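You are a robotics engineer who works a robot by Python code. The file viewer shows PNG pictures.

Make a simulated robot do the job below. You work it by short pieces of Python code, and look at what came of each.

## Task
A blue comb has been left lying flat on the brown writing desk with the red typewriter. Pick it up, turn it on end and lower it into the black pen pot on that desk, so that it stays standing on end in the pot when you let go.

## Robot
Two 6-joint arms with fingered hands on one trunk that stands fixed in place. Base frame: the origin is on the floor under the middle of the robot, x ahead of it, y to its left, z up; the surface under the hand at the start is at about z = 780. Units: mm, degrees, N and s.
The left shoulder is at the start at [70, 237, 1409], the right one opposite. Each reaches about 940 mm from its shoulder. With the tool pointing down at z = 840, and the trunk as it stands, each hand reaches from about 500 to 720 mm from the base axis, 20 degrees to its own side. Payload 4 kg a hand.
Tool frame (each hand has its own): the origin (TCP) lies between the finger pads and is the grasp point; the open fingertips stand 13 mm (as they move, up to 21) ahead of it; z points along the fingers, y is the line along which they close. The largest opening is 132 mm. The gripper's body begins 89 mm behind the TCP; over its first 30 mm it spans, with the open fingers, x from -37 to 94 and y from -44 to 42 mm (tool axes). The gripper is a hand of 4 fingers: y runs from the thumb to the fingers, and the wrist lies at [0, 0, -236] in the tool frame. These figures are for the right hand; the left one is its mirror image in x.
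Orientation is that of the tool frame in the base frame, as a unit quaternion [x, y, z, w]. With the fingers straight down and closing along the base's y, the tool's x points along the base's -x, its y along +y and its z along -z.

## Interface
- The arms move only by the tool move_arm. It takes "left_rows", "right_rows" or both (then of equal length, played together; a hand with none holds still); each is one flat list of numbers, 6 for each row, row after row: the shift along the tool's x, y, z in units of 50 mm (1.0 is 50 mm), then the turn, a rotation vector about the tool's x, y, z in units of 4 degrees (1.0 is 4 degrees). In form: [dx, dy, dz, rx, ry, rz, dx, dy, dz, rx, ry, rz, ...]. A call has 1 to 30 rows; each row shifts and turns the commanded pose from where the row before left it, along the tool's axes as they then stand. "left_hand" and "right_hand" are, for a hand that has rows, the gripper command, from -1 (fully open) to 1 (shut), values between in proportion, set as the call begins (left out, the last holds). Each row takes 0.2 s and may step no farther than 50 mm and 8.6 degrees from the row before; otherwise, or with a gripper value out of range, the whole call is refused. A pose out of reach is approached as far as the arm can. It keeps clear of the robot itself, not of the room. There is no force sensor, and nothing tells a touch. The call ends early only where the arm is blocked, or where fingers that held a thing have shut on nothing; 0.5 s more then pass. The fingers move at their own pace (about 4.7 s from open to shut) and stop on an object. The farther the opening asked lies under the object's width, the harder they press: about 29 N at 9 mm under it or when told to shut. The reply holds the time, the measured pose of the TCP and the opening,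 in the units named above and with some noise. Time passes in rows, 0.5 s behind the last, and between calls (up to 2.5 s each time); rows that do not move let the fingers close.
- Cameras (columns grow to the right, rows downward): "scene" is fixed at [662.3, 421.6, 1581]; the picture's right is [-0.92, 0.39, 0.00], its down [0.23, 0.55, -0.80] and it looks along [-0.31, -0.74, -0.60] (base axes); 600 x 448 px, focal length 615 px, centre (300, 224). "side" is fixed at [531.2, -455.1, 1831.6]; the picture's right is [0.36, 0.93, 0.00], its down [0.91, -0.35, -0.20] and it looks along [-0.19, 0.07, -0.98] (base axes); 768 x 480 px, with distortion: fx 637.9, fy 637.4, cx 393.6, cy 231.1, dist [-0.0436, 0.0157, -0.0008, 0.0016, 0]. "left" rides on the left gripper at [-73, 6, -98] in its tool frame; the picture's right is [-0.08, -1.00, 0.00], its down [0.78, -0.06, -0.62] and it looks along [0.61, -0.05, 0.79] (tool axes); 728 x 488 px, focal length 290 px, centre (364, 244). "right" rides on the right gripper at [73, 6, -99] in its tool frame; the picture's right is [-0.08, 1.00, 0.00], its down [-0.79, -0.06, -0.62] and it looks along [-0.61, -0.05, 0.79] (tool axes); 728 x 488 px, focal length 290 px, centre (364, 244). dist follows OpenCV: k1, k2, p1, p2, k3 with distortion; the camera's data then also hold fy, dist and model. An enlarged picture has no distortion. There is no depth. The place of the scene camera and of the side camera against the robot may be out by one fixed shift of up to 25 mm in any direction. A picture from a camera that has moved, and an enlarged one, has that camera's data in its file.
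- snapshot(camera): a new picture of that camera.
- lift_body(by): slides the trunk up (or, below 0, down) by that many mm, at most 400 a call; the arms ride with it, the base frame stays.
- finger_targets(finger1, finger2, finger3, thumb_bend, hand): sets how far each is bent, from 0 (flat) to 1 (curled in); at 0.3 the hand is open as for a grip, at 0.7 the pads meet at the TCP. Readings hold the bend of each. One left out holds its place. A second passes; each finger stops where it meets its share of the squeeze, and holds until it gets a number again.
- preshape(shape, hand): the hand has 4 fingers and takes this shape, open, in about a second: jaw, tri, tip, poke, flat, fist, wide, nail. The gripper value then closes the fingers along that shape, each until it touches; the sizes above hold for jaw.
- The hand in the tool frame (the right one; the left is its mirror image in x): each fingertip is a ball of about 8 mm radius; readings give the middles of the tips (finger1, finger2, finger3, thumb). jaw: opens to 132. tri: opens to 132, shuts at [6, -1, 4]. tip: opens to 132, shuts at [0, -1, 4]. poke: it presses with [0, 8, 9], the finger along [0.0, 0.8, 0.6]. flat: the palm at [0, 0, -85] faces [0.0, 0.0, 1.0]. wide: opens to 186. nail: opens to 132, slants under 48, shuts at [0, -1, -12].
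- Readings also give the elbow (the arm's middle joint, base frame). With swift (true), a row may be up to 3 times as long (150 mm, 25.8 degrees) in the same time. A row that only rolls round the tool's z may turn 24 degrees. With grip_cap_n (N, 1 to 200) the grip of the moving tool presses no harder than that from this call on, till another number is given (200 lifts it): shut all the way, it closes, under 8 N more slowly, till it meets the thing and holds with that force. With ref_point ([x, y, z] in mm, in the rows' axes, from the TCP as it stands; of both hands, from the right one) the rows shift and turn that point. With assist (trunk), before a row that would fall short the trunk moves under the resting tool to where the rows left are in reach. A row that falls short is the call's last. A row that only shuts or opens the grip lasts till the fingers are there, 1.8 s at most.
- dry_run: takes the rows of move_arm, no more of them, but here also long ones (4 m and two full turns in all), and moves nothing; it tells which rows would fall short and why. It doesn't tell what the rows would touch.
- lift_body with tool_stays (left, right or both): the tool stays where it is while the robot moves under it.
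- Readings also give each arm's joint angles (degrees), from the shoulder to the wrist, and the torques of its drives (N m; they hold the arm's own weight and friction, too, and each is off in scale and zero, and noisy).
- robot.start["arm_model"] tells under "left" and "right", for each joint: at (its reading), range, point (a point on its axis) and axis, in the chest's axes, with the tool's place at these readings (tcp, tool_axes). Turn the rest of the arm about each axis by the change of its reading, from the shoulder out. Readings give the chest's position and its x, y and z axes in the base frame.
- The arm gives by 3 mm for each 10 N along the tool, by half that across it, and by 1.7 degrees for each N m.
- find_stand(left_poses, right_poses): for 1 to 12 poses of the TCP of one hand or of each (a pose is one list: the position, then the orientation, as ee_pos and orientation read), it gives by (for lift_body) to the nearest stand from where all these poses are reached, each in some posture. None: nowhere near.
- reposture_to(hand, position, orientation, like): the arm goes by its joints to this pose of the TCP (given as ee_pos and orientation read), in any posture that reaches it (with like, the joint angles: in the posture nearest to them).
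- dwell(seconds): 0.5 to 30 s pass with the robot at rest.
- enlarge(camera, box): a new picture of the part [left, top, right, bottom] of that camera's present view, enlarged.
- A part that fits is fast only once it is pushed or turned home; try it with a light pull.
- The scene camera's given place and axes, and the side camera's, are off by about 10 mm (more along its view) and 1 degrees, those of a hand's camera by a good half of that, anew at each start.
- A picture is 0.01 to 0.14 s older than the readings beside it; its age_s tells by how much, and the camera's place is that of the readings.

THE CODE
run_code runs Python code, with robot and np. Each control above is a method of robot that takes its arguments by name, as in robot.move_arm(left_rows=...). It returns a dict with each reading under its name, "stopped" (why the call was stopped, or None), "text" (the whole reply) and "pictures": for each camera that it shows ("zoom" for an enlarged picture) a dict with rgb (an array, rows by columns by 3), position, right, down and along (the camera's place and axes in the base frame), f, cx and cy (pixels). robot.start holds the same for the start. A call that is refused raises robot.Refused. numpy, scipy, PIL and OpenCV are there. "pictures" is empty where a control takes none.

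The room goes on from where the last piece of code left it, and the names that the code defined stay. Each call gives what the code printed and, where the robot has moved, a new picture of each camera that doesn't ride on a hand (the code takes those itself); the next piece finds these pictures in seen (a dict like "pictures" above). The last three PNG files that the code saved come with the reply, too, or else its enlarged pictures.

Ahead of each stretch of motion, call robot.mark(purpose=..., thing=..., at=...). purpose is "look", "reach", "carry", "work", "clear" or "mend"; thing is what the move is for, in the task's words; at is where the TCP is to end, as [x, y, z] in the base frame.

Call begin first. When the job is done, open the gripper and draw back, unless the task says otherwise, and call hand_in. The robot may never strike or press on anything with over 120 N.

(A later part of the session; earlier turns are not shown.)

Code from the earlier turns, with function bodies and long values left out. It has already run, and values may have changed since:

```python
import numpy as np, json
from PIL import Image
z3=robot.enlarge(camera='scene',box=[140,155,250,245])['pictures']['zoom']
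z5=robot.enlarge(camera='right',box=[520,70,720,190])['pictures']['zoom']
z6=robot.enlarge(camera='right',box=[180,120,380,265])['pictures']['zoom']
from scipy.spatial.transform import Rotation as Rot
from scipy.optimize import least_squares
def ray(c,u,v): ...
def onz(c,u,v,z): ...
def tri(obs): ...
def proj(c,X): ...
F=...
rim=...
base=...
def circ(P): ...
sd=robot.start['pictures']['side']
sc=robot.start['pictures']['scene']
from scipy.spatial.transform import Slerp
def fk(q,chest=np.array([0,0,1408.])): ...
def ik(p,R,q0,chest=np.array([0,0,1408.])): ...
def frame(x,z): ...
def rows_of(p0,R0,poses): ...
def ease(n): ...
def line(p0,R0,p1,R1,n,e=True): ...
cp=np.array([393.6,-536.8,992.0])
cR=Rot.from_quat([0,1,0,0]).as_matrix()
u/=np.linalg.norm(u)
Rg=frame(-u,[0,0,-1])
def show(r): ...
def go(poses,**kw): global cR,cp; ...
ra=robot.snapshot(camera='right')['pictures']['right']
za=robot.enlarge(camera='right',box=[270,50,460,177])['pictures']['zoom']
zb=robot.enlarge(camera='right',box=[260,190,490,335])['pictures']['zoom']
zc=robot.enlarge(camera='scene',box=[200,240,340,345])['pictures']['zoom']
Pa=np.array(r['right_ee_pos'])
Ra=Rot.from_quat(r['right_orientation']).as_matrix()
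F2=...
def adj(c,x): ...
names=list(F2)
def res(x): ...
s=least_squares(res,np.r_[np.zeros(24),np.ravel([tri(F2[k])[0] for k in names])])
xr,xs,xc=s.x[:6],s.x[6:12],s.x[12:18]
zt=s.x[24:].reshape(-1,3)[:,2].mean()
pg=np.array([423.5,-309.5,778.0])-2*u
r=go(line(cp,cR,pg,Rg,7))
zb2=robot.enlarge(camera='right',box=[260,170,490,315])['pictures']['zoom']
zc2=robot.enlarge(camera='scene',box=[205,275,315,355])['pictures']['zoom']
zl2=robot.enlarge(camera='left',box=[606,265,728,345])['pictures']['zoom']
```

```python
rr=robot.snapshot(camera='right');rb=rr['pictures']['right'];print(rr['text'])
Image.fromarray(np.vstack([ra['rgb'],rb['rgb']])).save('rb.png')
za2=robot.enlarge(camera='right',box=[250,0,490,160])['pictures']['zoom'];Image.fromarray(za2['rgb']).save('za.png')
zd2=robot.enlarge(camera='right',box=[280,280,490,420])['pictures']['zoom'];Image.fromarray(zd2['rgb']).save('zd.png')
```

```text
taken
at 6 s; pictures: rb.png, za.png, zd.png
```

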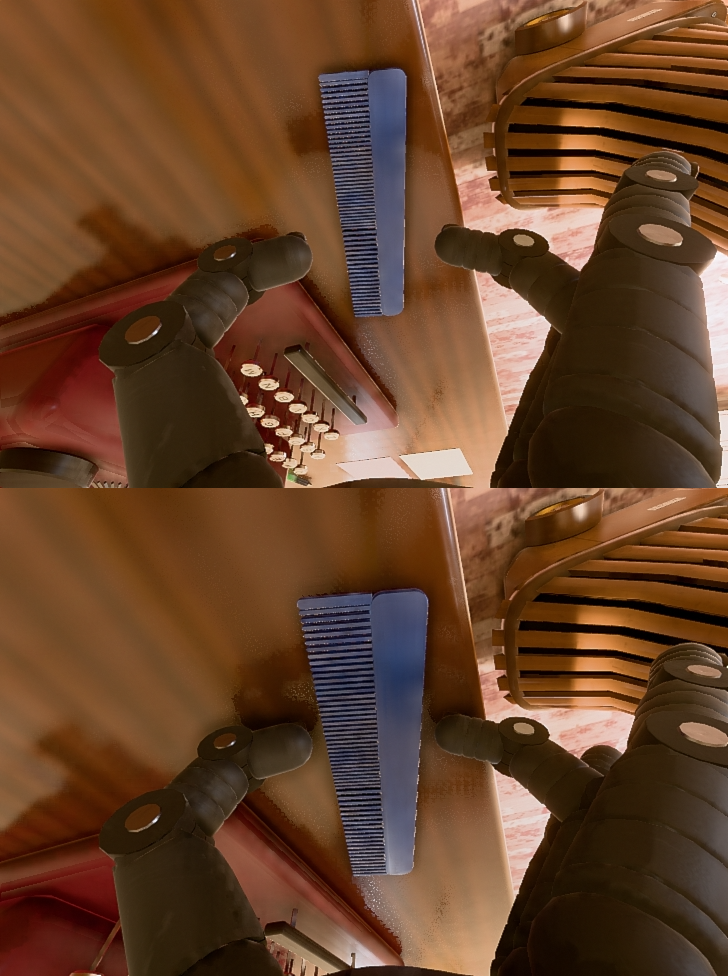

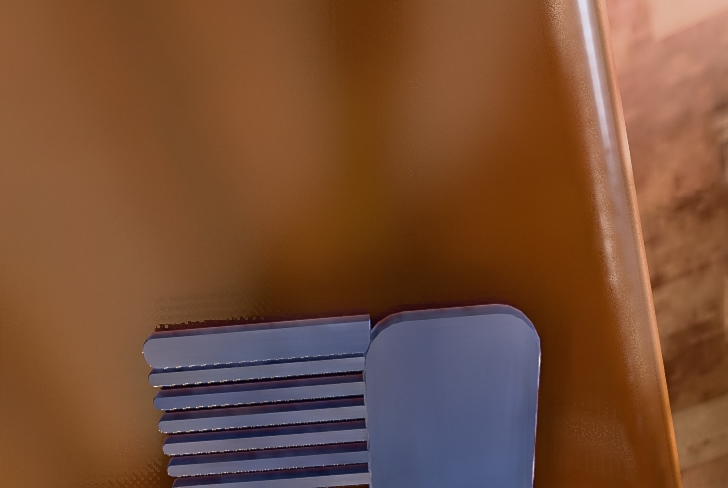

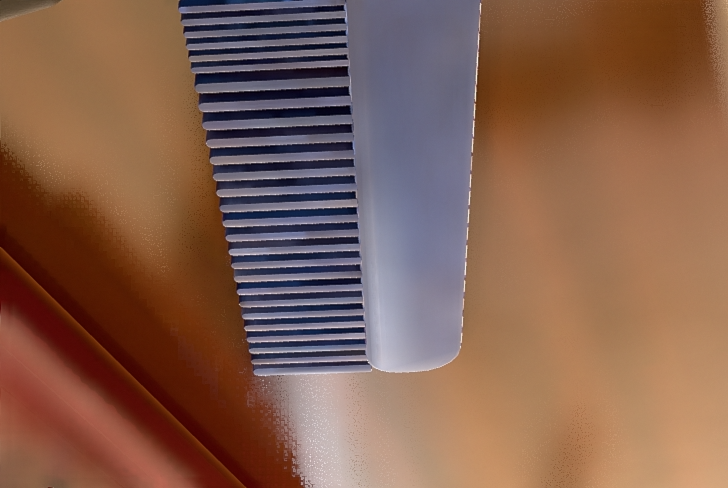

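```python
Pb=np.array(r['right_ee_pos']);Rb=Rot.from_quat(r['right_orientation']).as_matrix()
for k,o in {'fine tip':[(za,187,104),(za2,143,349)],'fine root':[(za,378,81),(za2,369,322)],'coarse tip':[(zb,300,416),(zd2,255,375)],'coarse root':[(zb,387,413),(zd2,372,371)]}.items():
    X,e=tri([(adj(c,xr),a,b) for c,a,b in o]);print(k,X,e,Rb.T@(X-Pb))
ze=robot.enlarge(camera='scene',box=[255,265,355,340])['pictures']['zoom'];Image.fromarray(ze['rgb']).save('ze.png')
zf=robot.enlarge(camera='left',box=[580,290,728,390])['pictures']['zoom'];Image.fromarray(zf['rgb']).save('zf.png')
```

```text
fine tip [ 428.4 -366.2  781.9] [0.6 0.6] [ 50.3 -21.3  -3.6]
fine root [ 405.4 -361.2  788.4] [0.6 0.6] [ 52.3   2.2 -10.1]
coarse tip [ 477.1 -201.8  787.1] [0.7 0.7] [-121.1  -19.9   -8.6]
coarse root [ 455.7 -194.6  786.9] [0.8 0.8] [-121.7    2.7   -8.3]
at 6 s; pictures: ze.png, zf.png
```

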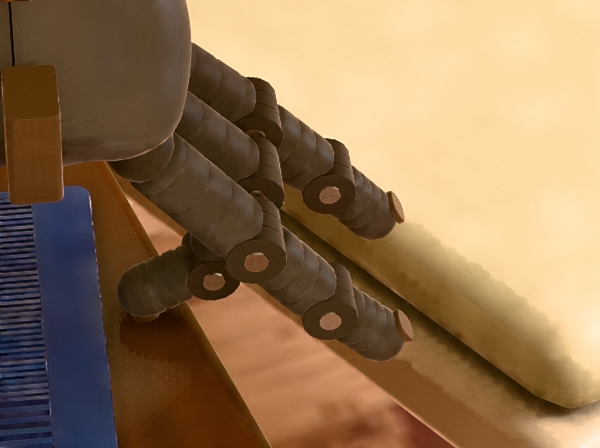

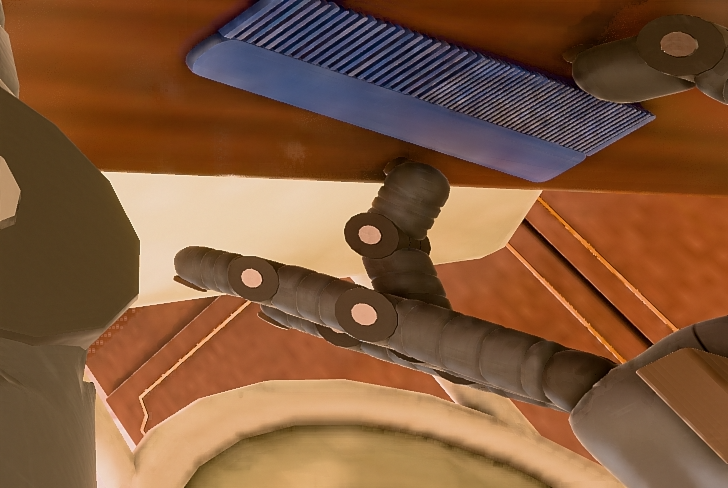

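```python
pg=cp+[0,0,-2.5]
robot.mark(purpose='reach',thing='blue comb',at=pg.tolist())
r=go(line(cp,cR,pg,Rg,1))
zb3=robot.enlarge(camera='right',box=[260,170,490,315])['pictures']['zoom']
zc3=robot.enlarge(camera='scene',box=[205,275,315,355])['pictures']['zoom']
for n,z in [('zb',zb3),('zc',zc3)]: Image.fromarray(z['rgb']).save(f'{n}.png')
```

```text
stopped None
time 7.1
right_ee_pos [422.7, -312.6, 777.6]
right_orientation [-0.594, 0.804, 0.002, 0.001]
right_finger_gap 48.6
right_bend [0.01, 0.59, 0.05, 0.42]
right_fingertips [[23.7, 102.3, -12.6], [-0.8, 31.7, -11.0], [-23.2, 99.0, -7.9], [-0.7, -34.0, -12.3]]
right_joint angles [-3.1, 11.5, 0.0, 91.2, 11.7, -88.1, -162.8]
right_joint torques [2.06, 4.81, -1.41, 2.07, 0.19, -0.53, -0.08]
chest position [1.6, 0.6, 1408.8]
cmd [ 422.9 -311.4  775.5] [-0.595, 0.804, 0.0, 0.0]
at 7 s; pictures: scene, side, zb.png, zc.png
```

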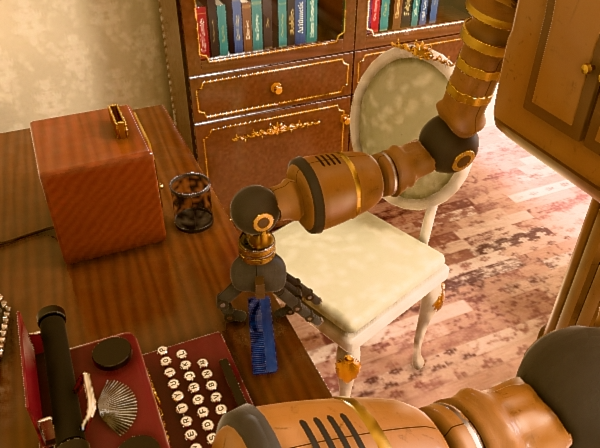

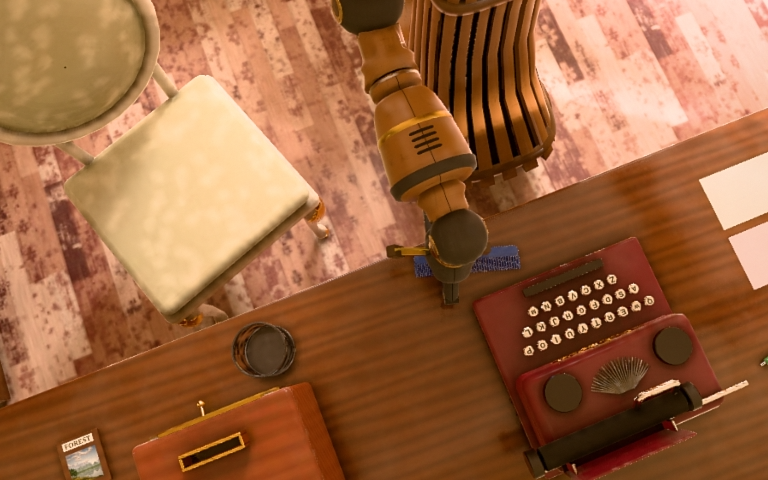

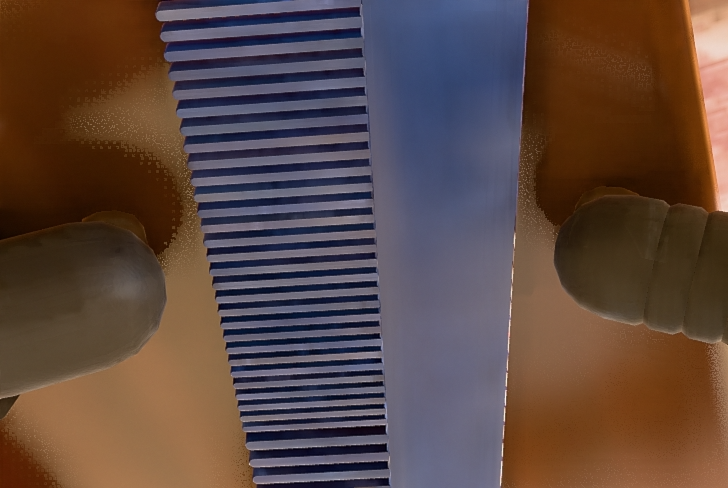

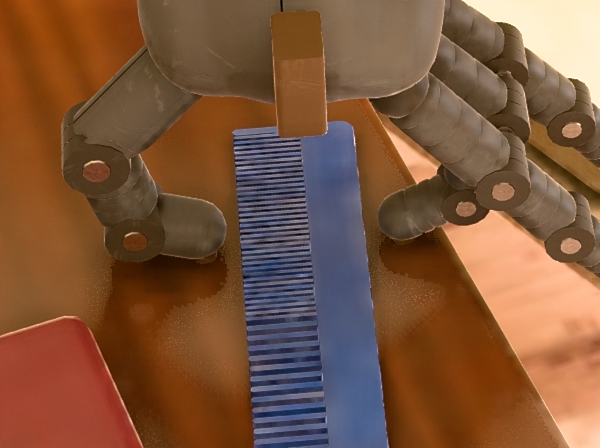

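```python
r=go([(cp,cR)],right_hand=1,grip_cap_n=5)
zb3=robot.enlarge(camera='right',box=[260,170,490,315])['pictures']['zoom']
zc3=robot.enlarge(camera='scene',box=[195,280,330,380])['pictures']['zoom']
zl3=robot.enlarge(camera='left',box=[606,265,728,345])['pictures']['zoom']
for n,z in [('zb',zb3),('zc',zc3),('zl',zl3)]: Image.fromarray(z['rgb']).save(f'{n}.png')
```

```text
stopped None
time 8.5
right_ee_pos [423.6, -312.3, 777.3]
right_orientation [-0.595, 0.804, 0.0, 0.003]
right_finger_gap 35.0
right_bend [0.09, 0.65, 0.09, 0.45]
right_fingertips [[22.9, 95.3, -6.0], [0.0, 23.1, -12.3], [-22.7, 93.7, -4.5], [-0.3, -28.0, -13.3]]
right_joint angles [-3.1, 11.4, 0.0, 91.1, 11.5, -87.9, -162.8]
right_joint torques [3.04, 3.33, -1.31, 2.48, 0.2, -0.42, -0.22]
chest position [-1.2, 0.8, 1408.2]
cmd [ 422.9 -311.4  775.5] [-0.595, 0.804, 0.0, 0.0]
at 8 s; pictures: scene, side, zb.png, zc.png, zl.png
```

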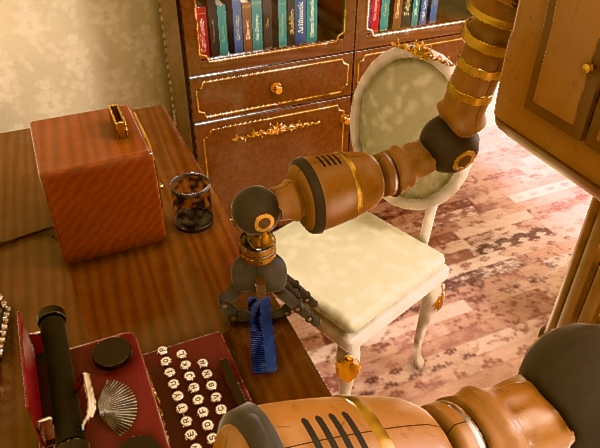

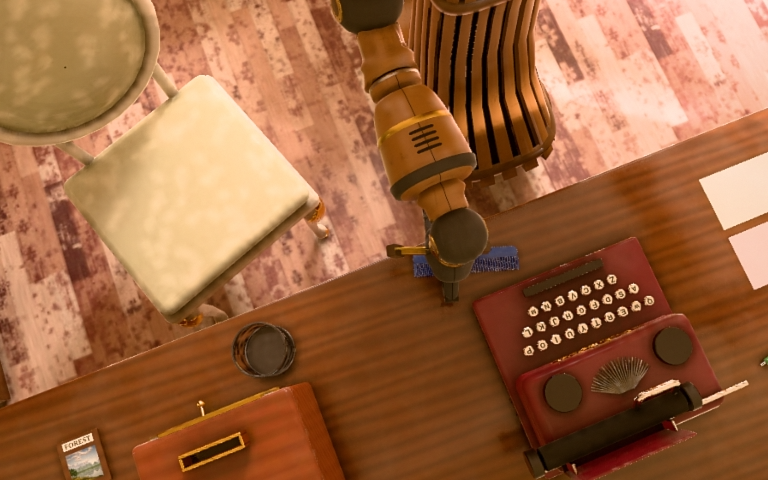

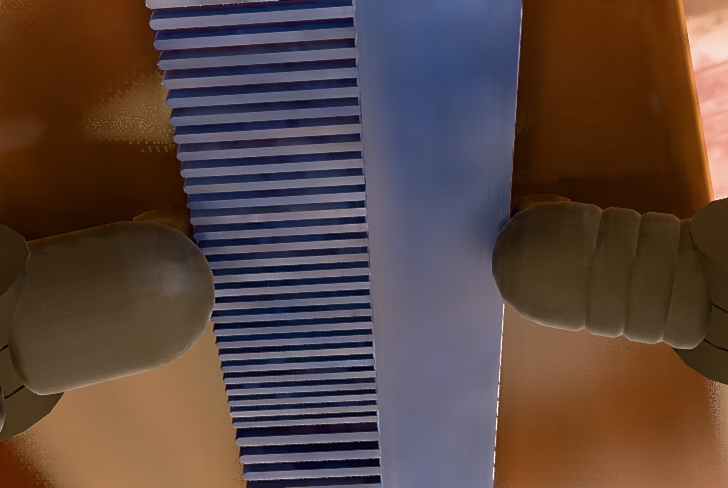

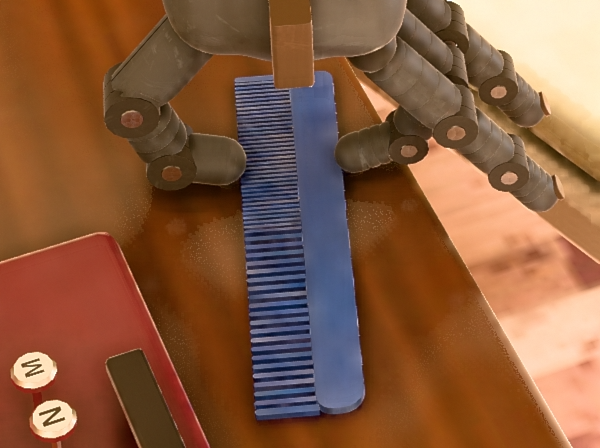

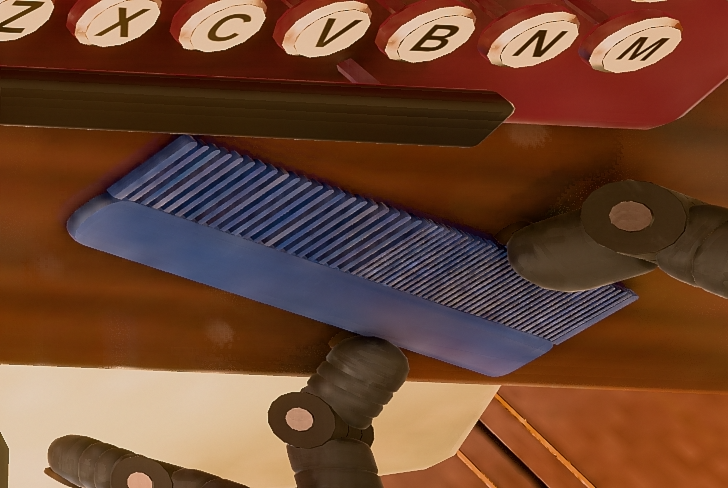

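```python
pl=cp+[0,0,40]
robot.mark(purpose='carry',thing='blue comb',at=pl.tolist())
r=go(line(cp,cR,pl,Rg,5,False))
rc=robot.snapshot(camera='right')['pictures']['right']
zc4=robot.enlarge(camera='scene',box=[180,260,350,385])['pictures']['zoom']
zl4=robot.enlarge(camera='left',box=[590,270,728,380])['pictures']['zoom']
for n,z in [('rc',rc),('zc',zc4),('zl',zl4)]: Image.fromarray(z['rgb']).save(f'{n}.png')
```

```text
stopped None
time 11.0
right_ee_pos [419.1, -312.3, 817.8]
right_orientation [-0.596, 0.803, 0.001, 0.002]
right_finger_gap 32.6
right_bend [0.23, 0.65, 0.16, 0.46]
right_fingertips [[23.1, 82.1, 1.4], [-0.2, 24.3, -10.7], [-23.2, 86.0, -0.2], [0.0, -27.7, -11.5]]
right_joint angles [-3.7, 12.7, 0.0, 98.3, 12.9, -94.3, -161.3]
right_joint torques [3.74, 4.48, -1.65, 3.27, 0.4, -0.38, -0.18]
chest position [-1.1, -1.7, 1408.2]
cmd [ 422.9 -311.4  815.5] [-0.595, 0.804, 0.0, 0.0]
at 11 s; pictures: scene, side, rc.png, zc.png, zl.png
```

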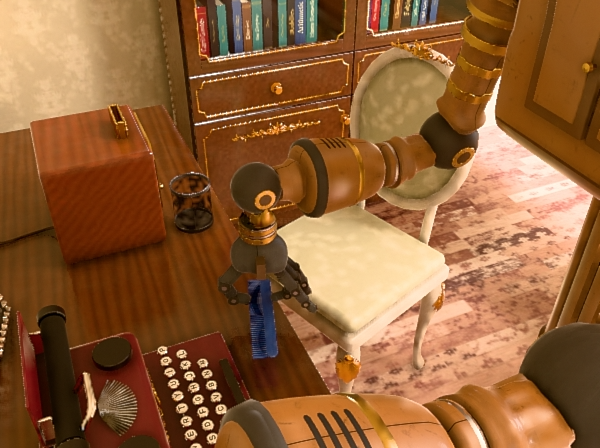

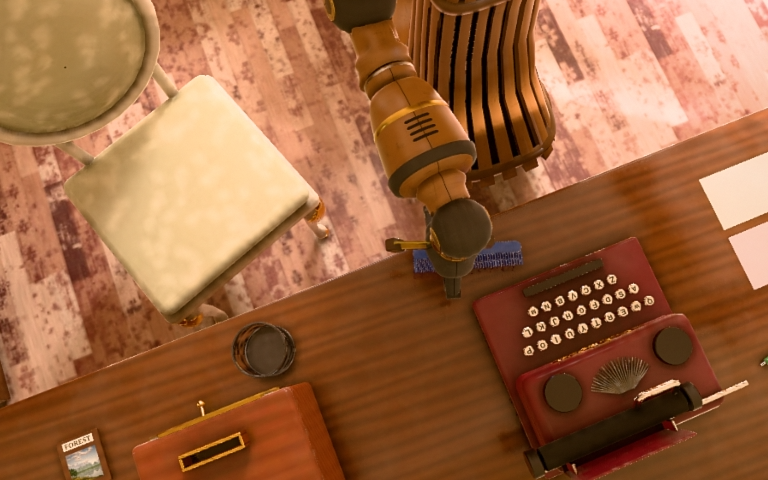

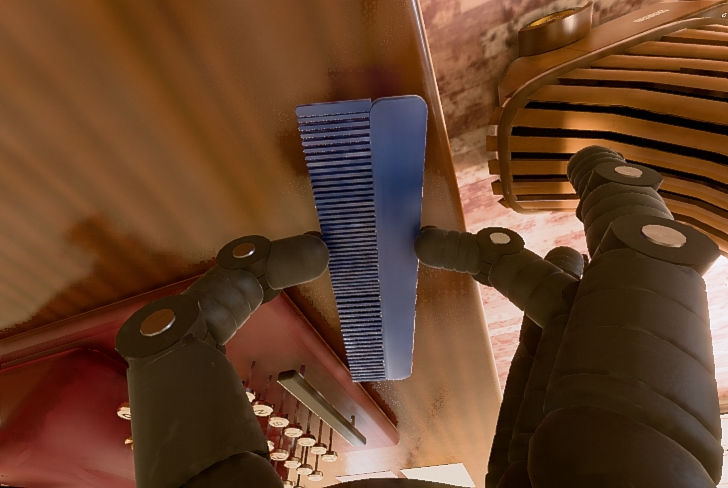

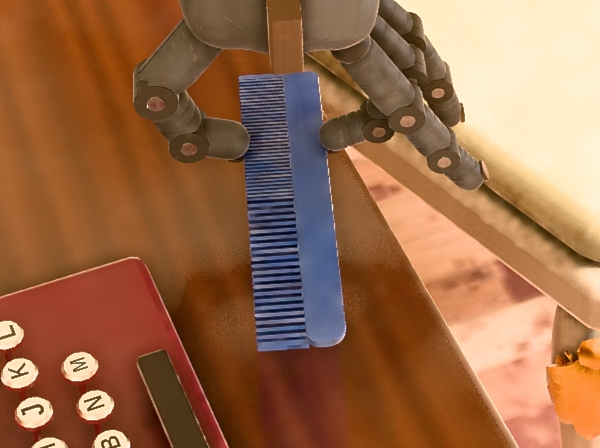

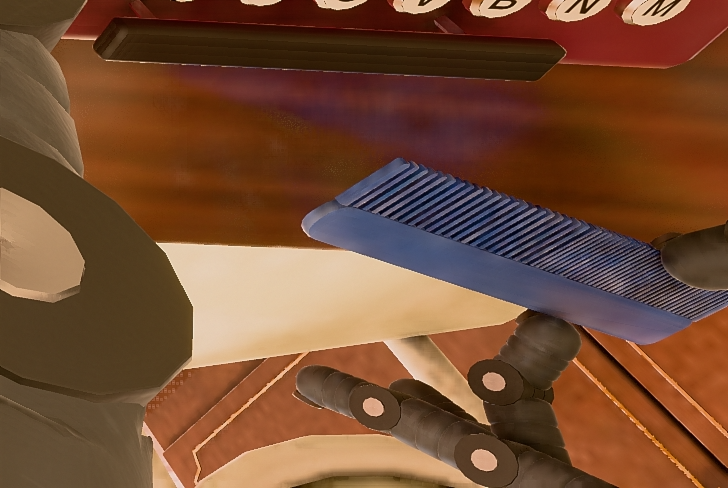

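```python
xl=s.x[18:24]
print('fk',fk(r['right_joint angles'])[0], 'cam',rc['position'])
Pc=np.array(r['right_ee_pos']);Rc=Rot.from_quat(r['right_orientation']).as_matrix()
print('cam in tool',Rc.T@(rc['position']-Pc),Rb.T@(rb['position']-Pb),Ra.T@(ra['position']-Pa))
for k,(a,b) in {'f3 PIP':((408,121),(484,459)),'f3 DIP':((443,162),(372,406)),'f2 DIP':((379,132),(493,381)),'coarse tip':((258,349),(400,158)),'coarse root':((309,346),(335,200)),'fine root':((283,73),(693,321))}.items():
    X,e=tri([(adj(zc4,xc),*a),(adj(zl4,xl),*b)]);print(k,X,e,Rg.T@(X-cp))
XS={'z3':xc,'z4':xs,'z6':xr}
for z in (872,876,880,884):
    for k,(c,pts) in rim.items(): print('rim',z,k,circ(np.array([onz(adj(c,XS[k]),a,b,z) for a,b in pts]))[:2])
for k,(c,pts) in base.items(): print('base',k,circ(np.array([onz(adj(c,XS[k]),a,b,780) for a,b in pts]))[:2])
print('knob',tri([(adj(z6,xr),47,331),(adj(z3,xc),131,158)]))
print('case top', tri([(adj(sd,xs),289,387),(adj(sc,xc),152,152)]),onz(adj(z6,xr),540,343,780))
```

```text
fk [ 421.6 -310.5  816.8] cam [ 393.3 -380.4  914.9]
cam in tool [ 72.2   4.9 -97.4] [ 73.4   6.6 -99. ] [ 73.7   6.6 -99.6]
f3 PIP [ 375.1 -268.3  864.1] [0.4 0.4] [-27.3  58.3 -48.6]
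f3 DIP [ 358.9 -262.8  835.4] [0. 0.] [-27.8  75.4 -19.9]
f2 DIP [ 379.7 -293.3  836.3] [0.1 0.1] [ -4.7  46.6 -20.8]
coarse tip [ 475.4 -202.8  818.6] [0.1 0.1] [-119.2  -18.5   -3.1]
coarse root [ 453.9 -195.   819.1] [0. 0.] [-120.4    4.3   -3.6]
fine root [ 403.2 -364.5  823.2] [0.6 0.6] [56.5  3.4 -7.7]
rim 872 z3 (array([ 453. , -647.6]), np.float64(42.0))
rim 872 z4 (array([ 452.4, -634.4]), np.float64(41.2))
rim 872 z6 (array([ 456.9, -634.5]), np.float64(42.3))
rim 876 z3 (array([ 454.2, -641.6]), np.float64(41.8))
rim 876 z4 (array([ 452.7, -633.6]), np.float64(41.0))
rim 876 z6 (array([ 454.5, -632.7]), np.float64(41.5))
rim 880 z3 (array([ 455.4, -635.5]), np.float64(41.6))
rim 880 z4 (array([ 453.1, -632.9]), np.float64(40.8))
rim 880 z6 (array([ 452. , -630.9]), np.float64(40.8))
rim 884 z3 (array([ 456.6, -629.4]), np.float64(41.3))
rim 884 z4 (array([ 453.4, -632.1]), np.float64(40.7))
rim 884 z6 (array([ 449.6, -629.2]), np.float64(40.0))
base z3 (array([ 454.4, -636.4]), np.float64(41.0))
base z4 (array([ 453.1, -634.6]), np.float64(41.6))
base z6 (array([ 454.1, -633.1]), np.float64(41.1))
knob (array([ 494.7, -761.7,  804.1]), array([0.9, 0.9]))
case top (array([ 524. , -591.5,  994.4]), array([1.3, 1.3])) [ 527.5 -592.5  780. ]
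at 11 s; pictures: none, as the robot has not moved
```

```python
pot=np.array([453.3,-633.5,0]);az=np.radians(-40);d=np.array([np.cos(az),np.sin(az),0]);up=np.array([0,0,1.])
th=np.radians(9)
Rf=frame(up*np.cos(th)+d*np.sin(th),d*np.cos(th)-up*np.sin(th))
bot=np.array([-120,-0.5,-1.5])
phi=pot+9*d+[0,0,905]-Rf@bot
def trap(n,k=3):
    v=np.minimum(np.minimum(np.arange(1,n+1),np.arange(n,0,-1)),k+1).astype(float);return np.cumsum(v)/v.sum()
def bez(P,t):
    P=[np.array(p,float) for p in P]
    while len(P)>1:P=[a+(b-a)*t for a,b in zip(P[:-1],P[1:])]
    return P[0]
sl=Slerp([0,1],Rot.from_matrix([cR,Rf]))
path=[(bez([cp,cp+[10,-20,130],phi+[-10,170,15],phi],t),sl(min(t,1)).as_matrix()) for t in trap(19)]
q=r['right_joint angles']
for p,R in path:
    q,e=ik(p,R,q);b=p+R@bot
    print(p,'bot',b,round(np.linalg.norm((b-pot)[:2])),'thumb',p+R@[0,-80,-50],'f3',p+R@[-30,95,0],q,round(e,1))
rw=np.array(rows_of(cp,cR,path)).reshape(-1,6);print(np.linalg.norm(rw[:,:3],axis=1)*50,np.linalg.norm(rw[:,3:],axis=1)*4)
dr=robot.dry_run(right_rows=rows_of(cp,cR,path));print(dr['text'])
rc2=robot.snapshot(camera='right')['pictures']['right'];Image.fromarray(rc2['rgb']).save('rc.png')
```

```text
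[ 423.4 -312.4  821.6] bot [ 457.2 -197.3  820.7] 436 thumb [ 499.9 -333.5  872.6] f3 [ 340.5 -257.3  819.8] [  -3.6   12.2    0.    99.1   10.9  -95.  -162.1] 0.0
[ 424.5 -315.1  833.5] bot [ 454.9 -199.1  828. ] 434 thumb [ 500.9 -331.6  886.4] f3 [ 340.  -262.6  828.2] [  -3.9   11.3    0.   101.6    7.5  -96.3 -163.8] 0.0
[ 426.3 -320.4  851. ] bot [ 451.6 -203.8  838.3] 430 thumb [ 502.2 -329.9  906.2] f3 [ 339.7 -272.3  840.7] [  -4.3   10.1    0.   104.9    2.6  -98.  -166.8] 0.0
[ 429.1 -330.   873.4] bot [ 447.9 -213.6  850.9] 420 thumb [ 503.8 -329.9  931.1] f3 [ 340.1 -288.3  856.8] [  -4.9    8.8    0.   108.8   -3.7  -99.3 -171.3] 0.0
[ 432.2 -342.2  894.7] bot [ 444.8 -227.3  862.3] 406 thumb [ 505.1 -332.5  953.9] f3 [ 341.5 -307.7  872.3] [  -6.3   10.8    0.   112.7   -5.3  -99.  -172. ] 17.0
[ 435.7 -356.9  914.8] bot [ 442.5 -244.8  872.5] 389 thumb [ 506.1 -337.6  974.5] f3 [ 343.8 -330.1  887.2] [  -8.5   14.9    0.   116.7   -4.7  -97.8 -172. ] 34.0
[ 439.4 -374.   933.5] bot [ 440.8 -265.8  881.5] 368 thumb [ 506.8 -345.3  992.9] f3 [ 346.9 -355.3  901.5] [ -11.2   20.2    0.   120.6   -3.6  -95.6 -172. ] 46.5
[ 443.2 -393.2  950.8] bot [ 439.8 -290.2  889.4] 344 thumb [ 507.1 -355.3 1009. ] f3 [ 350.8 -383.2  915. ] [ -14.3   26.     0.   123.7   -2.9  -92.6 -172. ] 54.0
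[ 447.2 -414.5  966.5] bot [ 439.5 -317.6  896. ] 316 thumb [ 507.  -367.8 1022.6] f3 [ 355.4 -413.2  927.8] [ -17.4   31.7    0.   125.9   -3.6  -89.  -172. ] 56.6
[ 451.1 -437.6  980.6] bot [ 439.8 -348.   901.6] 286 thumb [ 506.5 -382.5 1033.6] f3 [ 360.6 -445.3  939.8] [ -20.3   36.9    0.   126.8   -5.5  -85.2 -172. ] 55.0
[ 455.1 -462.3  992.9] bot [ 440.8 -380.9  906. ] 253 thumb [ 505.5 -399.6 1042.1] f3 [ 366.4 -479.2  950.9] [ -22.8   41.2    0.   126.6   -8.7  -81.1 -172. ] 49.8
[ 458.9 -488.6 1003.4] bot [ 442.4 -416.1  909.2] 218 thumb [ 504.2 -418.8 1047.9] f3 [ 372.6 -514.4  960.9] [ -24.8   44.5    0.   125.4  -12.9  -77.  -172. ] 41.9
[ 462.6 -516.2 1011.9] bot [ 444.6 -453.5  911.2] 180 thumb [ 502.4 -440.1 1051.1] f3 [ 379.2 -550.9  969.9] [ -26.3   46.8    0.   123.   -17.8  -72.8 -172. ] 31.8
[ 466.1 -545.  1018.4] bot [ 447.4 -492.6  912.1] 141 thumb [ 500.1 -463.5 1051.5] f3 [ 386.1 -588.3  977.7] [ -27.1   48.1    0.   119.6  -23.3  -68.3 -172. ] 19.9
[ 469.2 -574.8 1022.7] bot [ 450.6 -533.2  911.7] 100 thumb [ 497.5 -488.8 1049.2] f3 [ 393.2 -626.3  984.2] [ -27.    48.8    0.   115.2  -29.   -63.5 -172. ] 6.4
[ 472.  -605.5 1024.7] bot [ 454.2 -575.   910. ] 59 thumb [ 494.4 -515.9 1044. ] f3 [ 400.3 -664.7  989.2] [ -28.3   51.5    0.   110.4  -34.9  -58.3 -168. ] 0.0
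[ 473.8 -628.9 1024.7] bot [ 457.1 -606.9  907.9] 27 thumb [ 491.8 -537.3 1038.4] f3 [ 405.5 -693.6  991.9] [ -29.9   54.     0.   106.2  -40.6  -54.1 -162.4] 0.0
[ 474.9 -644.7 1023.9] bot [ 459.2 -628.5  906.1] 8 thumb [ 489.9 -552.1 1033.7] f3 [ 409.  -712.8  993.2] [ -30.5   55.     0.   102.9  -45.3  -51.3 -158.3] 0.0
[ 475.4 -652.7 1023.3] bot [ 460.2 -639.3  905. ] 9 thumb [ 489.  -559.7 1031.1] f3 [ 410.7 -722.4  993.7] [ -30.6   55.3    0.   101.1  -47.9  -49.9 -156.2] 0.0
[ 6.2 12.3 18.4 24.5 24.8 25.1 25.6 26.1 26.7 27.3 27.9 28.5 29.1 29.7 30.3 30.9 23.5 15.9  8. ] [1.6 3.2 4.7 6.3 6.3 6.3 6.3 6.3 6.3 6.3 6.3 6.3 6.3 6.3 6.3 6.3 4.7 3.2 1.6]
right hand would fall short: row 5, 6, 7, 8, 9, 10, 11 (row 5: joint 6 at its end (1 is at the shoulder); short by 12.0 mm and 4.0 degrees; another posture of the arm reaches the last pose; with assist the robot looks for a place from which the rows are in reach)
right fingertips at the last pose, as now bent (base frame): [[428.0, -719.0, 1046.0], [452.0, -664.0, 1025.0], [418.0, -717.0, 1001.0], [484.0, -625.0, 1026.0]]
at 11 s; pictures: scene, side, rc.png
```

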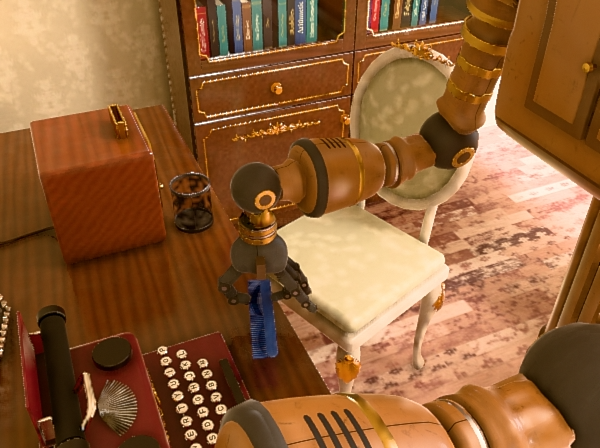

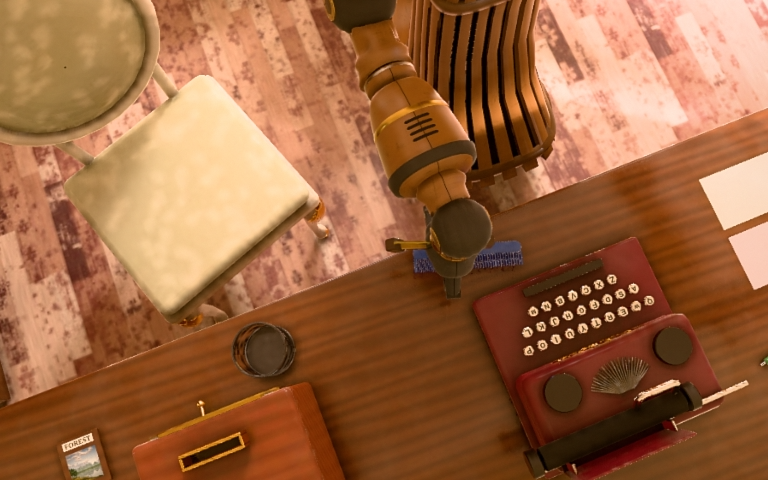

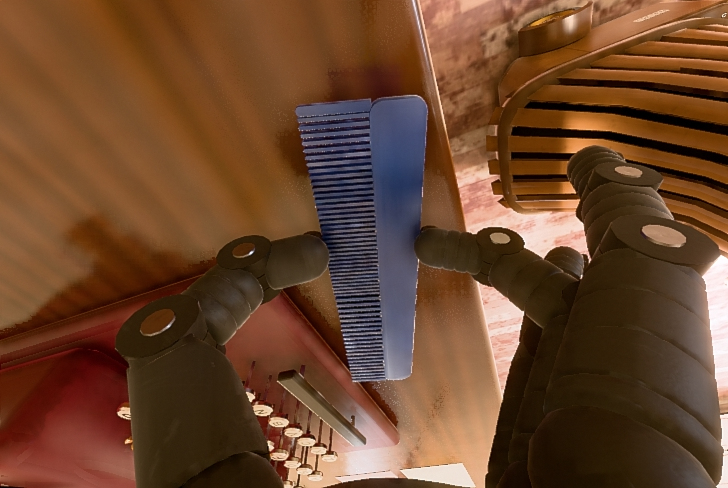

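```python
q0,_=ik(cp,cR,r['right_joint angles']);q1,_=ik(phi,Rf,q)
path=[]
for t in trap(19):
    p,R,_=fk(q0+(q1-q0)*t);R=Rot.from_matrix(R).as_matrix()
    path.append((p+np.array([-12,0,28])*np.sin(np.pi*t),R))
path[-1]=(phi,Rf)
q=q0
for p,R in path:
    q,e=ik(p,R,q);b=p+R@bot
    print(p,'bot',b,round(np.linalg.norm((b-pot)[:2])),'thumb',p+R@[0,-80,-50],'f3',p+R@[-30,95,0],q,round(e,1))
rw=np.array(rows_of(cp,cR,path)).reshape(-1,6);print(np.linalg.norm(rw[:,:3],axis=1)*50,np.linalg.norm(rw[:,3:],axis=1)*4)
dr=robot.dry_run(right_rows=rows_of(cp,cR,path));print(dr['text'])
```

```text
[ 421.2 -321.8  815.5] bot [ 456.9 -207.2  814.1] 426 thumb [ 497.3 -343.9  866.6] f3 [ 339.2 -265.3  813.5] [  -3.9   13.4    0.    98.2   11.8  -93.7 -161.2] 0.0
[ 417.7 -342.4  816.4] bot [ 453.6 -228.2  809. ] 405 thumb [ 493.2 -361.7  869.6] f3 [ 335.8 -286.   810.2] [  -5.    14.9    0.    98.9   10.   -92.8 -160.8] 0.0
[ 412.7 -373.1  819.4] bot [ 448.6 -259.7  803.3] 374 thumb [ 487.2 -387.7  875.4] f3 [ 330.9 -317.7  807.1] [  -6.6   17.2    0.   100.     7.5  -91.3 -160.4] 0.0
[ 406.7 -413.   826.6] bot [ 441.9 -301.6  799. ] 332 thumb [ 479.9 -420.5  885.7] f3 [ 324.7 -360.2  806.3] [  -8.8   20.4    0.   101.4    4.2  -89.3 -159.8] 0.0
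[ 401.6 -451.2  837. ] bot [ 435.5 -342.8  798.3] 291 thumb [ 473.4 -450.7  898.2] f3 [ 319.2 -402.7  809.1] [ -11.    23.8    0.   102.6    1.   -87.1 -159.3] 0.0
[ 398.  -487.3  850.1] bot [ 429.9 -382.7  800.8] 252 thumb [ 468.2 -478.2  912.5] f3 [ 315.  -444.5  815.4] [ -13.1   27.2    0.   103.7   -2.2  -84.9 -158.7] 0.0
[ 395.9 -520.9  865.5] bot [ 425.3 -420.9  805.9] 214 thumb [ 464.2 -502.6  927.9] f3 [ 312.3 -485.   824.7] [ -15.3   30.6    0.   104.5   -5.4  -82.5 -158.1] 0.0
[ 395.6 -551.3  882.4] bot [ 422.  -456.8  813.4] 179 thumb [ 461.8 -523.7  943.8] f3 [ 311.5 -523.7  836.8] [ -17.5   34.     0.   105.1   -8.7  -80.  -157.5] 0.0
[ 397.3 -578.4  900.4] bot [ 420.1 -490.1  822.5] 147 thumb [ 460.7 -541.3  959.6] f3 [ 312.8 -560.   851. ] [ -19.5   37.3    0.   105.5  -12.1  -77.4 -156.9] 0.0
[ 401.  -601.9  918.9] bot [ 419.9 -520.3  832.9] 118 thumb [ 461.1 -555.4  974.8] f3 [ 316.4 -593.4  867.1] [ -21.5   40.4    0.   105.7  -15.7  -74.7 -156.3] 0.0
[ 406.6 -621.4  937.4] bot [ 421.2 -547.4  844.1] 92 thumb [ 462.9 -566.   988.9] f3 [ 322.3 -623.6  884.3] [ -23.4   43.4    0.   105.6  -19.4  -71.9 -155.8] 0.0
[ 414.  -637.   955.1] bot [ 424.2 -571.   855.4] 69 thumb [ 465.7 -573.1 1001.5] f3 [ 330.6 -650.1  902.4] [ -25.1   46.1    0.   105.3  -23.3  -69.  -155.4] 0.0
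[ 423.1 -648.5  971.8] bot [ 428.5 -591.1  866.5] 49 thumb [ 469.5 -576.9 1012.1] f3 [ 341.1 -672.7  920.6] [ -26.6   48.5    0.   104.8  -27.5  -65.9 -155.2] 0.0
[ 433.5 -655.9  986.9] bot [ 434.2 -607.7  877.1] 32 thumb [ 473.8 -577.5 1020.6] f3 [ 353.8 -691.1  938.6] [ -27.9   50.5    0.   104.1  -31.8  -62.7 -155.2] 0.0
[ 444.9 -659.5 1000.2] bot [ 440.9 -620.8  886.6] 18 thumb [ 478.5 -575.4 1026.6] f3 [ 368.4 -705.4  955.9] [ -29.    52.2    0.   103.3  -36.2  -59.3 -155.3] 0.0
[ 457.  -659.3 1011.2] bot [ 448.4 -630.5  895. ] 6 thumb [ 483.1 -570.6 1030.3] f3 [ 384.5 -715.3  972.1] [ -29.8   53.7    0.   102.5  -40.8  -55.7 -155.6] 0.0
[ 466.2 -656.9 1017.9] bot [ 454.2 -635.7  900.4] 2 thumb [ 486.2 -565.7 1031.4] f3 [ 397.4 -720.   983.4] [ -30.2   54.6    0.   101.8  -44.3  -52.9 -155.9] 0.0
[ 472.4 -654.3 1021.7] bot [ 458.2 -638.3  903.6] 7 thumb [ 488.1 -561.8 1031.3] f3 [ 406.2 -721.9  990.3] [ -30.5   55.1    0.   101.3  -46.7  -50.9 -156.1] 0.0
[ 475.4 -652.7 1023.3] bot [ 460.2 -639.3  905. ] 9 thumb [ 489.  -559.7 1031.1] f3 [ 410.7 -722.4  993.7] [ -30.6   55.3    0.   101.1  -47.9  -49.9 -156.2] 0.0
[10.5 21.  31.2 41.  40.  38.6 36.9 34.9 32.6 30.1 27.4 24.8 22.2 19.8 17.8 16.4 11.7  7.6  3.8] [1.6 3.2 4.9 6.5 6.5 6.5 6.5 6.5 6.6 6.6 6.7 6.7 6.8 6.9 6.9 7.  5.3 3.6 1.8]
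every row is in reach
right fingertips at the last pose, as now bent (base frame): [[427.0, -719.0, 1046.0], [452.0, -664.0, 1025.0], [417.0, -717.0, 1001.0], [484.0, -625.0, 1026.0]]
at 11 s; pictures: scene, side
```

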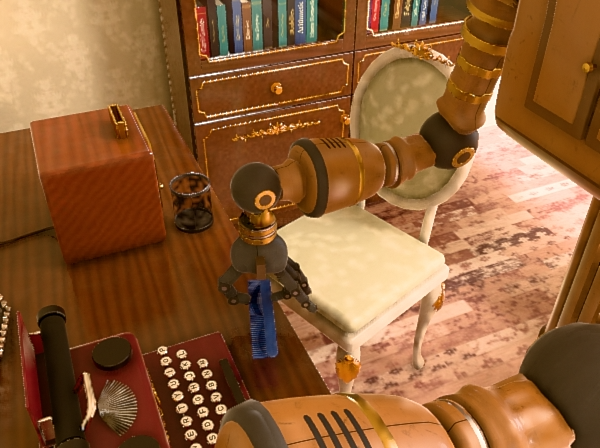

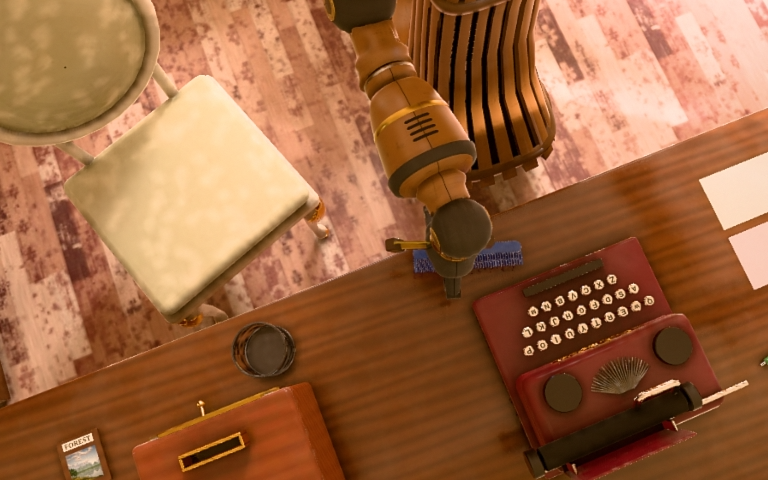

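```python
b0=cp+cR@bot;b1=phi+Rf@bot
path=[]
for t in trap(20):
    p,R,_=fk(q0+(q1-q0)*t);R=Rot.from_matrix(R).as_matrix()
    b=bez([b0,b0+[0,-170,85],b1+[-10,60,25],b1],t)
    path.append((b-R@bot,R))
path[-1]=(phi,Rf)
q=q0
for p,R in path:
    q,e=ik(p,R,q);b=p+R@bot
    print(p,'bot',b,round(np.linalg.norm((b-pot)[:2])),'thumb',p+R@[0,-80,-50],'f3',p+R@[-30,95,0],q,round(e,1))
rw=np.array(rows_of(cp,cR,path)).reshape(-1,6);print(np.linalg.norm(rw[:,:3],axis=1)*50,np.linalg.norm(rw[:,3:],axis=1)*4)
dr=robot.dry_run(right_rows=rows_of(cp,cR,path));print(dr['text'])
```

```text
[ 422.8 -318.9  822. ] bot [ 458.4 -204.3  820.7] 429 thumb [ 498.9 -341.1  873. ] f3 [ 340.7 -262.4  820.1] [  -3.7   13.1    0.    99.1   11.6  -94.9 -161. ] 0.0
[ 422.5 -333.8  834.8] bot [ 458.4 -219.5  827.9] 414 thumb [ 498.1 -353.4  887.7] f3 [ 340.6 -277.4  828.9] [  -4.1   14.2    0.   101.4    9.7  -96.1 -160.6] 0.0
[ 422.4 -356.2  853.3] bot [ 458.3 -242.7  838.2] 391 thumb [ 497.  -371.3  908.9] f3 [ 340.6 -300.6  841.6] [  -4.7   15.8    0.   104.4    6.9  -97.6 -160.4] 0.0
[ 422.7 -385.7  876.7] bot [ 458.  -273.9  850.8] 360 thumb [ 496.1 -394.2  935.4] f3 [ 340.7 -332.4  857.5] [  -5.4   18.2    0.   107.7    3.2  -99.  -160.7] 0.0
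[ 423.4 -414.6  898.7] bot [ 457.6 -305.5  862.3] 328 thumb [ 495.5 -415.8  959.6] f3 [ 341.1 -365.1  872.3] [  -6.2   20.6    0.   110.3   -0.4  -99.6 -161.5] 0.0
[ 424.7 -442.8  919.2] bot [ 457.2 -337.1  872.6] 296 thumb [ 495.4 -436.   981.4] f3 [ 341.9 -398.3  886.2] [  -7.    23.3    0.   112.3   -3.7  -99.3 -162.6] 0.0
[ 426.5 -470.1  938. ] bot [ 456.8 -368.5  881.7] 265 thumb [ 495.5 -454.9 1000.6] f3 [ 343.1 -431.9  899.1] [  -8.1   26.1    0.   113.8   -6.7  -98.1 -163.7] 0.0
[ 428.8 -496.2  955.2] bot [ 456.3 -399.5  889.7] 234 thumb [ 495.8 -472.2 1017.1] f3 [ 344.8 -465.3  911.3] [  -9.5   29.1    0.   114.7   -9.4  -96.1 -164.7] 0.0
[ 431.5 -521.1  970.7] bot [ 455.9 -429.9  896.6] 204 thumb [ 496.2 -488.1 1030.9] f3 [ 347.1 -498.4  922.7] [ -11.1   32.2    0.   115.2  -12.   -93.3 -165.4] 0.0
[ 434.7 -544.3  984.3] bot [ 455.6 -459.3  902.2] 174 thumb [ 496.6 -502.5 1042. ] f3 [ 350.1 -530.8  933.5] [ -13.1   35.5    0.   115.3  -14.3  -89.9 -165.7] 0.0
[ 438.3 -565.9  996.1] bot [ 455.3 -487.6  906.8] 146 thumb [ 496.8 -515.4 1050.2] f3 [ 353.8 -562.1  943.6] [ -15.3   38.9    0.   114.9  -16.7  -86.  -165.6] 0.0
[ 442.3 -585.5 1006.1] bot [ 455.2 -514.5  910.2] 119 thumb [ 496.9 -526.8 1055.8] f3 [ 358.2 -591.8  953. ] [ -17.7   42.2    0.   114.2  -19.3  -81.7 -165.1] 0.0
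[ 446.7 -603.  1014.1] bot [ 455.3 -539.8  912.5] 94 thumb [ 496.8 -536.5 1058.6] f3 [ 363.6 -619.7  961.7] [ -20.2   45.4    0.   113.   -22.1  -77.1 -164.2] 0.0
[ 451.4 -618.2 1020.2] bot [ 455.6 -563.2  913.6] 70 thumb [ 496.3 -544.7 1058.8] f3 [ 370.  -645.3  969.7] [ -22.7   48.3    0.   111.5  -25.4  -72.3 -163.1] 0.0
[ 456.4 -630.8 1024.4] bot [ 456.1 -584.5  913.7] 49 thumb [ 495.4 -551.2 1056.6] f3 [ 377.3 -668.3  976.8] [ -25.1   50.8    0.   109.7  -29.3  -67.4 -161.7] 0.0
[ 461.6 -640.8 1026.6] bot [ 456.9 -603.5  912.6] 30 thumb [ 494.1 -556.  1052. ] f3 [ 385.6 -688.2  983. ] [ -27.2   52.8    0.   107.5  -33.8  -62.4 -160.2] 0.0
[ 467.  -647.9 1026.7] bot [ 458.  -620.   910.4] 14 thumb [ 492.4 -558.9 1045.1] f3 [ 394.9 -704.8  988.2] [ -28.9   54.2    0.   105.   -38.9  -57.4 -158.6] 0.0
[ 471.2 -651.2 1025.6] bot [ 459.  -630.5  908. ] 6 thumb [ 490.8 -559.8 1038.7] f3 [ 402.5 -714.7  991.3] [ -29.9   54.9    0.   103.1  -43.2  -53.7 -157.4] 0.0
[ 474.  -652.4 1024.2] bot [ 459.8 -636.5  906.1] 7 thumb [ 489.6 -559.9 1033.7] f3 [ 407.9 -720.1  992.9] [ -30.4   55.2    0.   101.8  -46.3  -51.1 -156.6] 0.0
[ 475.4 -652.7 1023.3] bot [ 460.2 -639.3  905. ] 9 thumb [ 489.  -559.7 1031.1] f3 [ 410.7 -722.4  993.7] [ -30.6   55.3    0.   101.1  -47.9  -49.9 -156.2] 0.0
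[ 9.9 19.7 29.  37.7 36.4 34.9 33.2 31.4 29.4 27.2 24.8 22.4 19.7 17.  14.2 11.5  8.9  5.4  3.4  1.7] [1.5 3.1 4.6 6.1 6.1 6.1 6.1 6.2 6.2 6.2 6.3 6.3 6.4 6.4 6.5 6.5 6.6 5.  3.3 1.7]
every row is in reach
right fingertips at the last pose, as now bent (base frame): [[427.0, -719.0, 1046.0], [452.0, -664.0, 1026.0], [418.0, -717.0, 1001.0], [484.0, -625.0, 1026.0]]
at 11 s; pictures: scene, side
```

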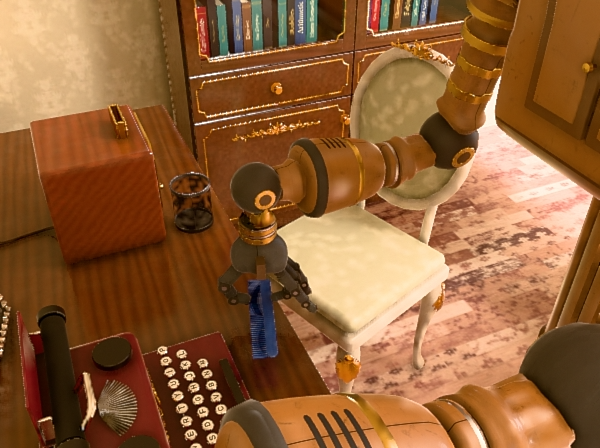

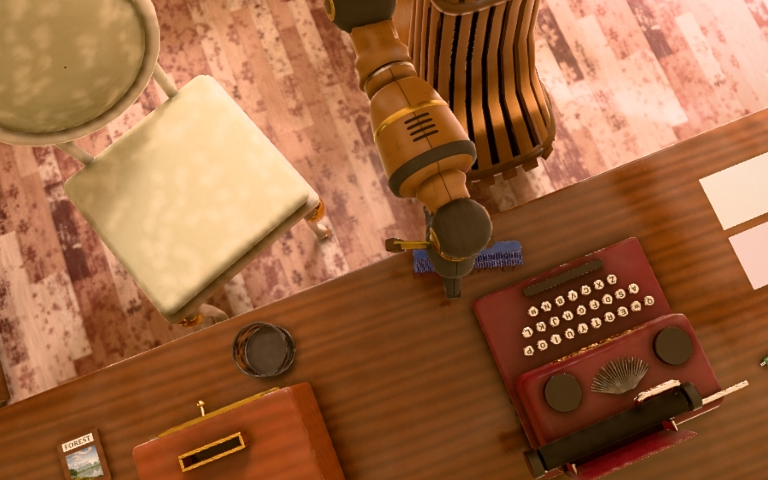

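```python
robot.mark(purpose='carry',thing='blue comb',at=phi.tolist())
r=go(path)
rd=robot.snapshot(camera='right')['pictures']['right']
zc5=robot.enlarge(camera='scene',box=[90,70,320,242])['pictures']['zoom']
zs5=robot.enlarge(camera='side',box=[170,280,360,400])['pictures']['zoom']
for n,z in [('rd',rd),('zc',zc5),('zs',zs5)]: Image.fromarray(z['rgb']).save(f'{n}.png')
```

```text
stopped None
time 15.5
right_ee_pos [475.1, -654.7, 1023.6]
right_orientation [0.716, -0.259, 0.609, 0.223]
right_finger_gap 32.6
right_bend [0.23, 0.65, 0.16, 0.46]
right_fingertips [[23.1, 82.1, 1.4], [-0.2, 24.3, -10.7], [-23.2, 86.0, -0.2], [0.0, -27.7, -11.5]]
right_joint angles [-30.9, 55.5, 0.0, 101.2, -47.9, -49.9, -156.1]
right_joint torques [0.41, 14.13, -1.61, 0.74, -0.27, -0.76, -0.21]
chest position [0.1, -0.1, 1409.2]
cmd [ 475.4 -652.7 1023.3] [0.715, -0.26, 0.61, 0.222]
at 16 s; pictures: scene, side, rd.png, zc.png, zs.png
```

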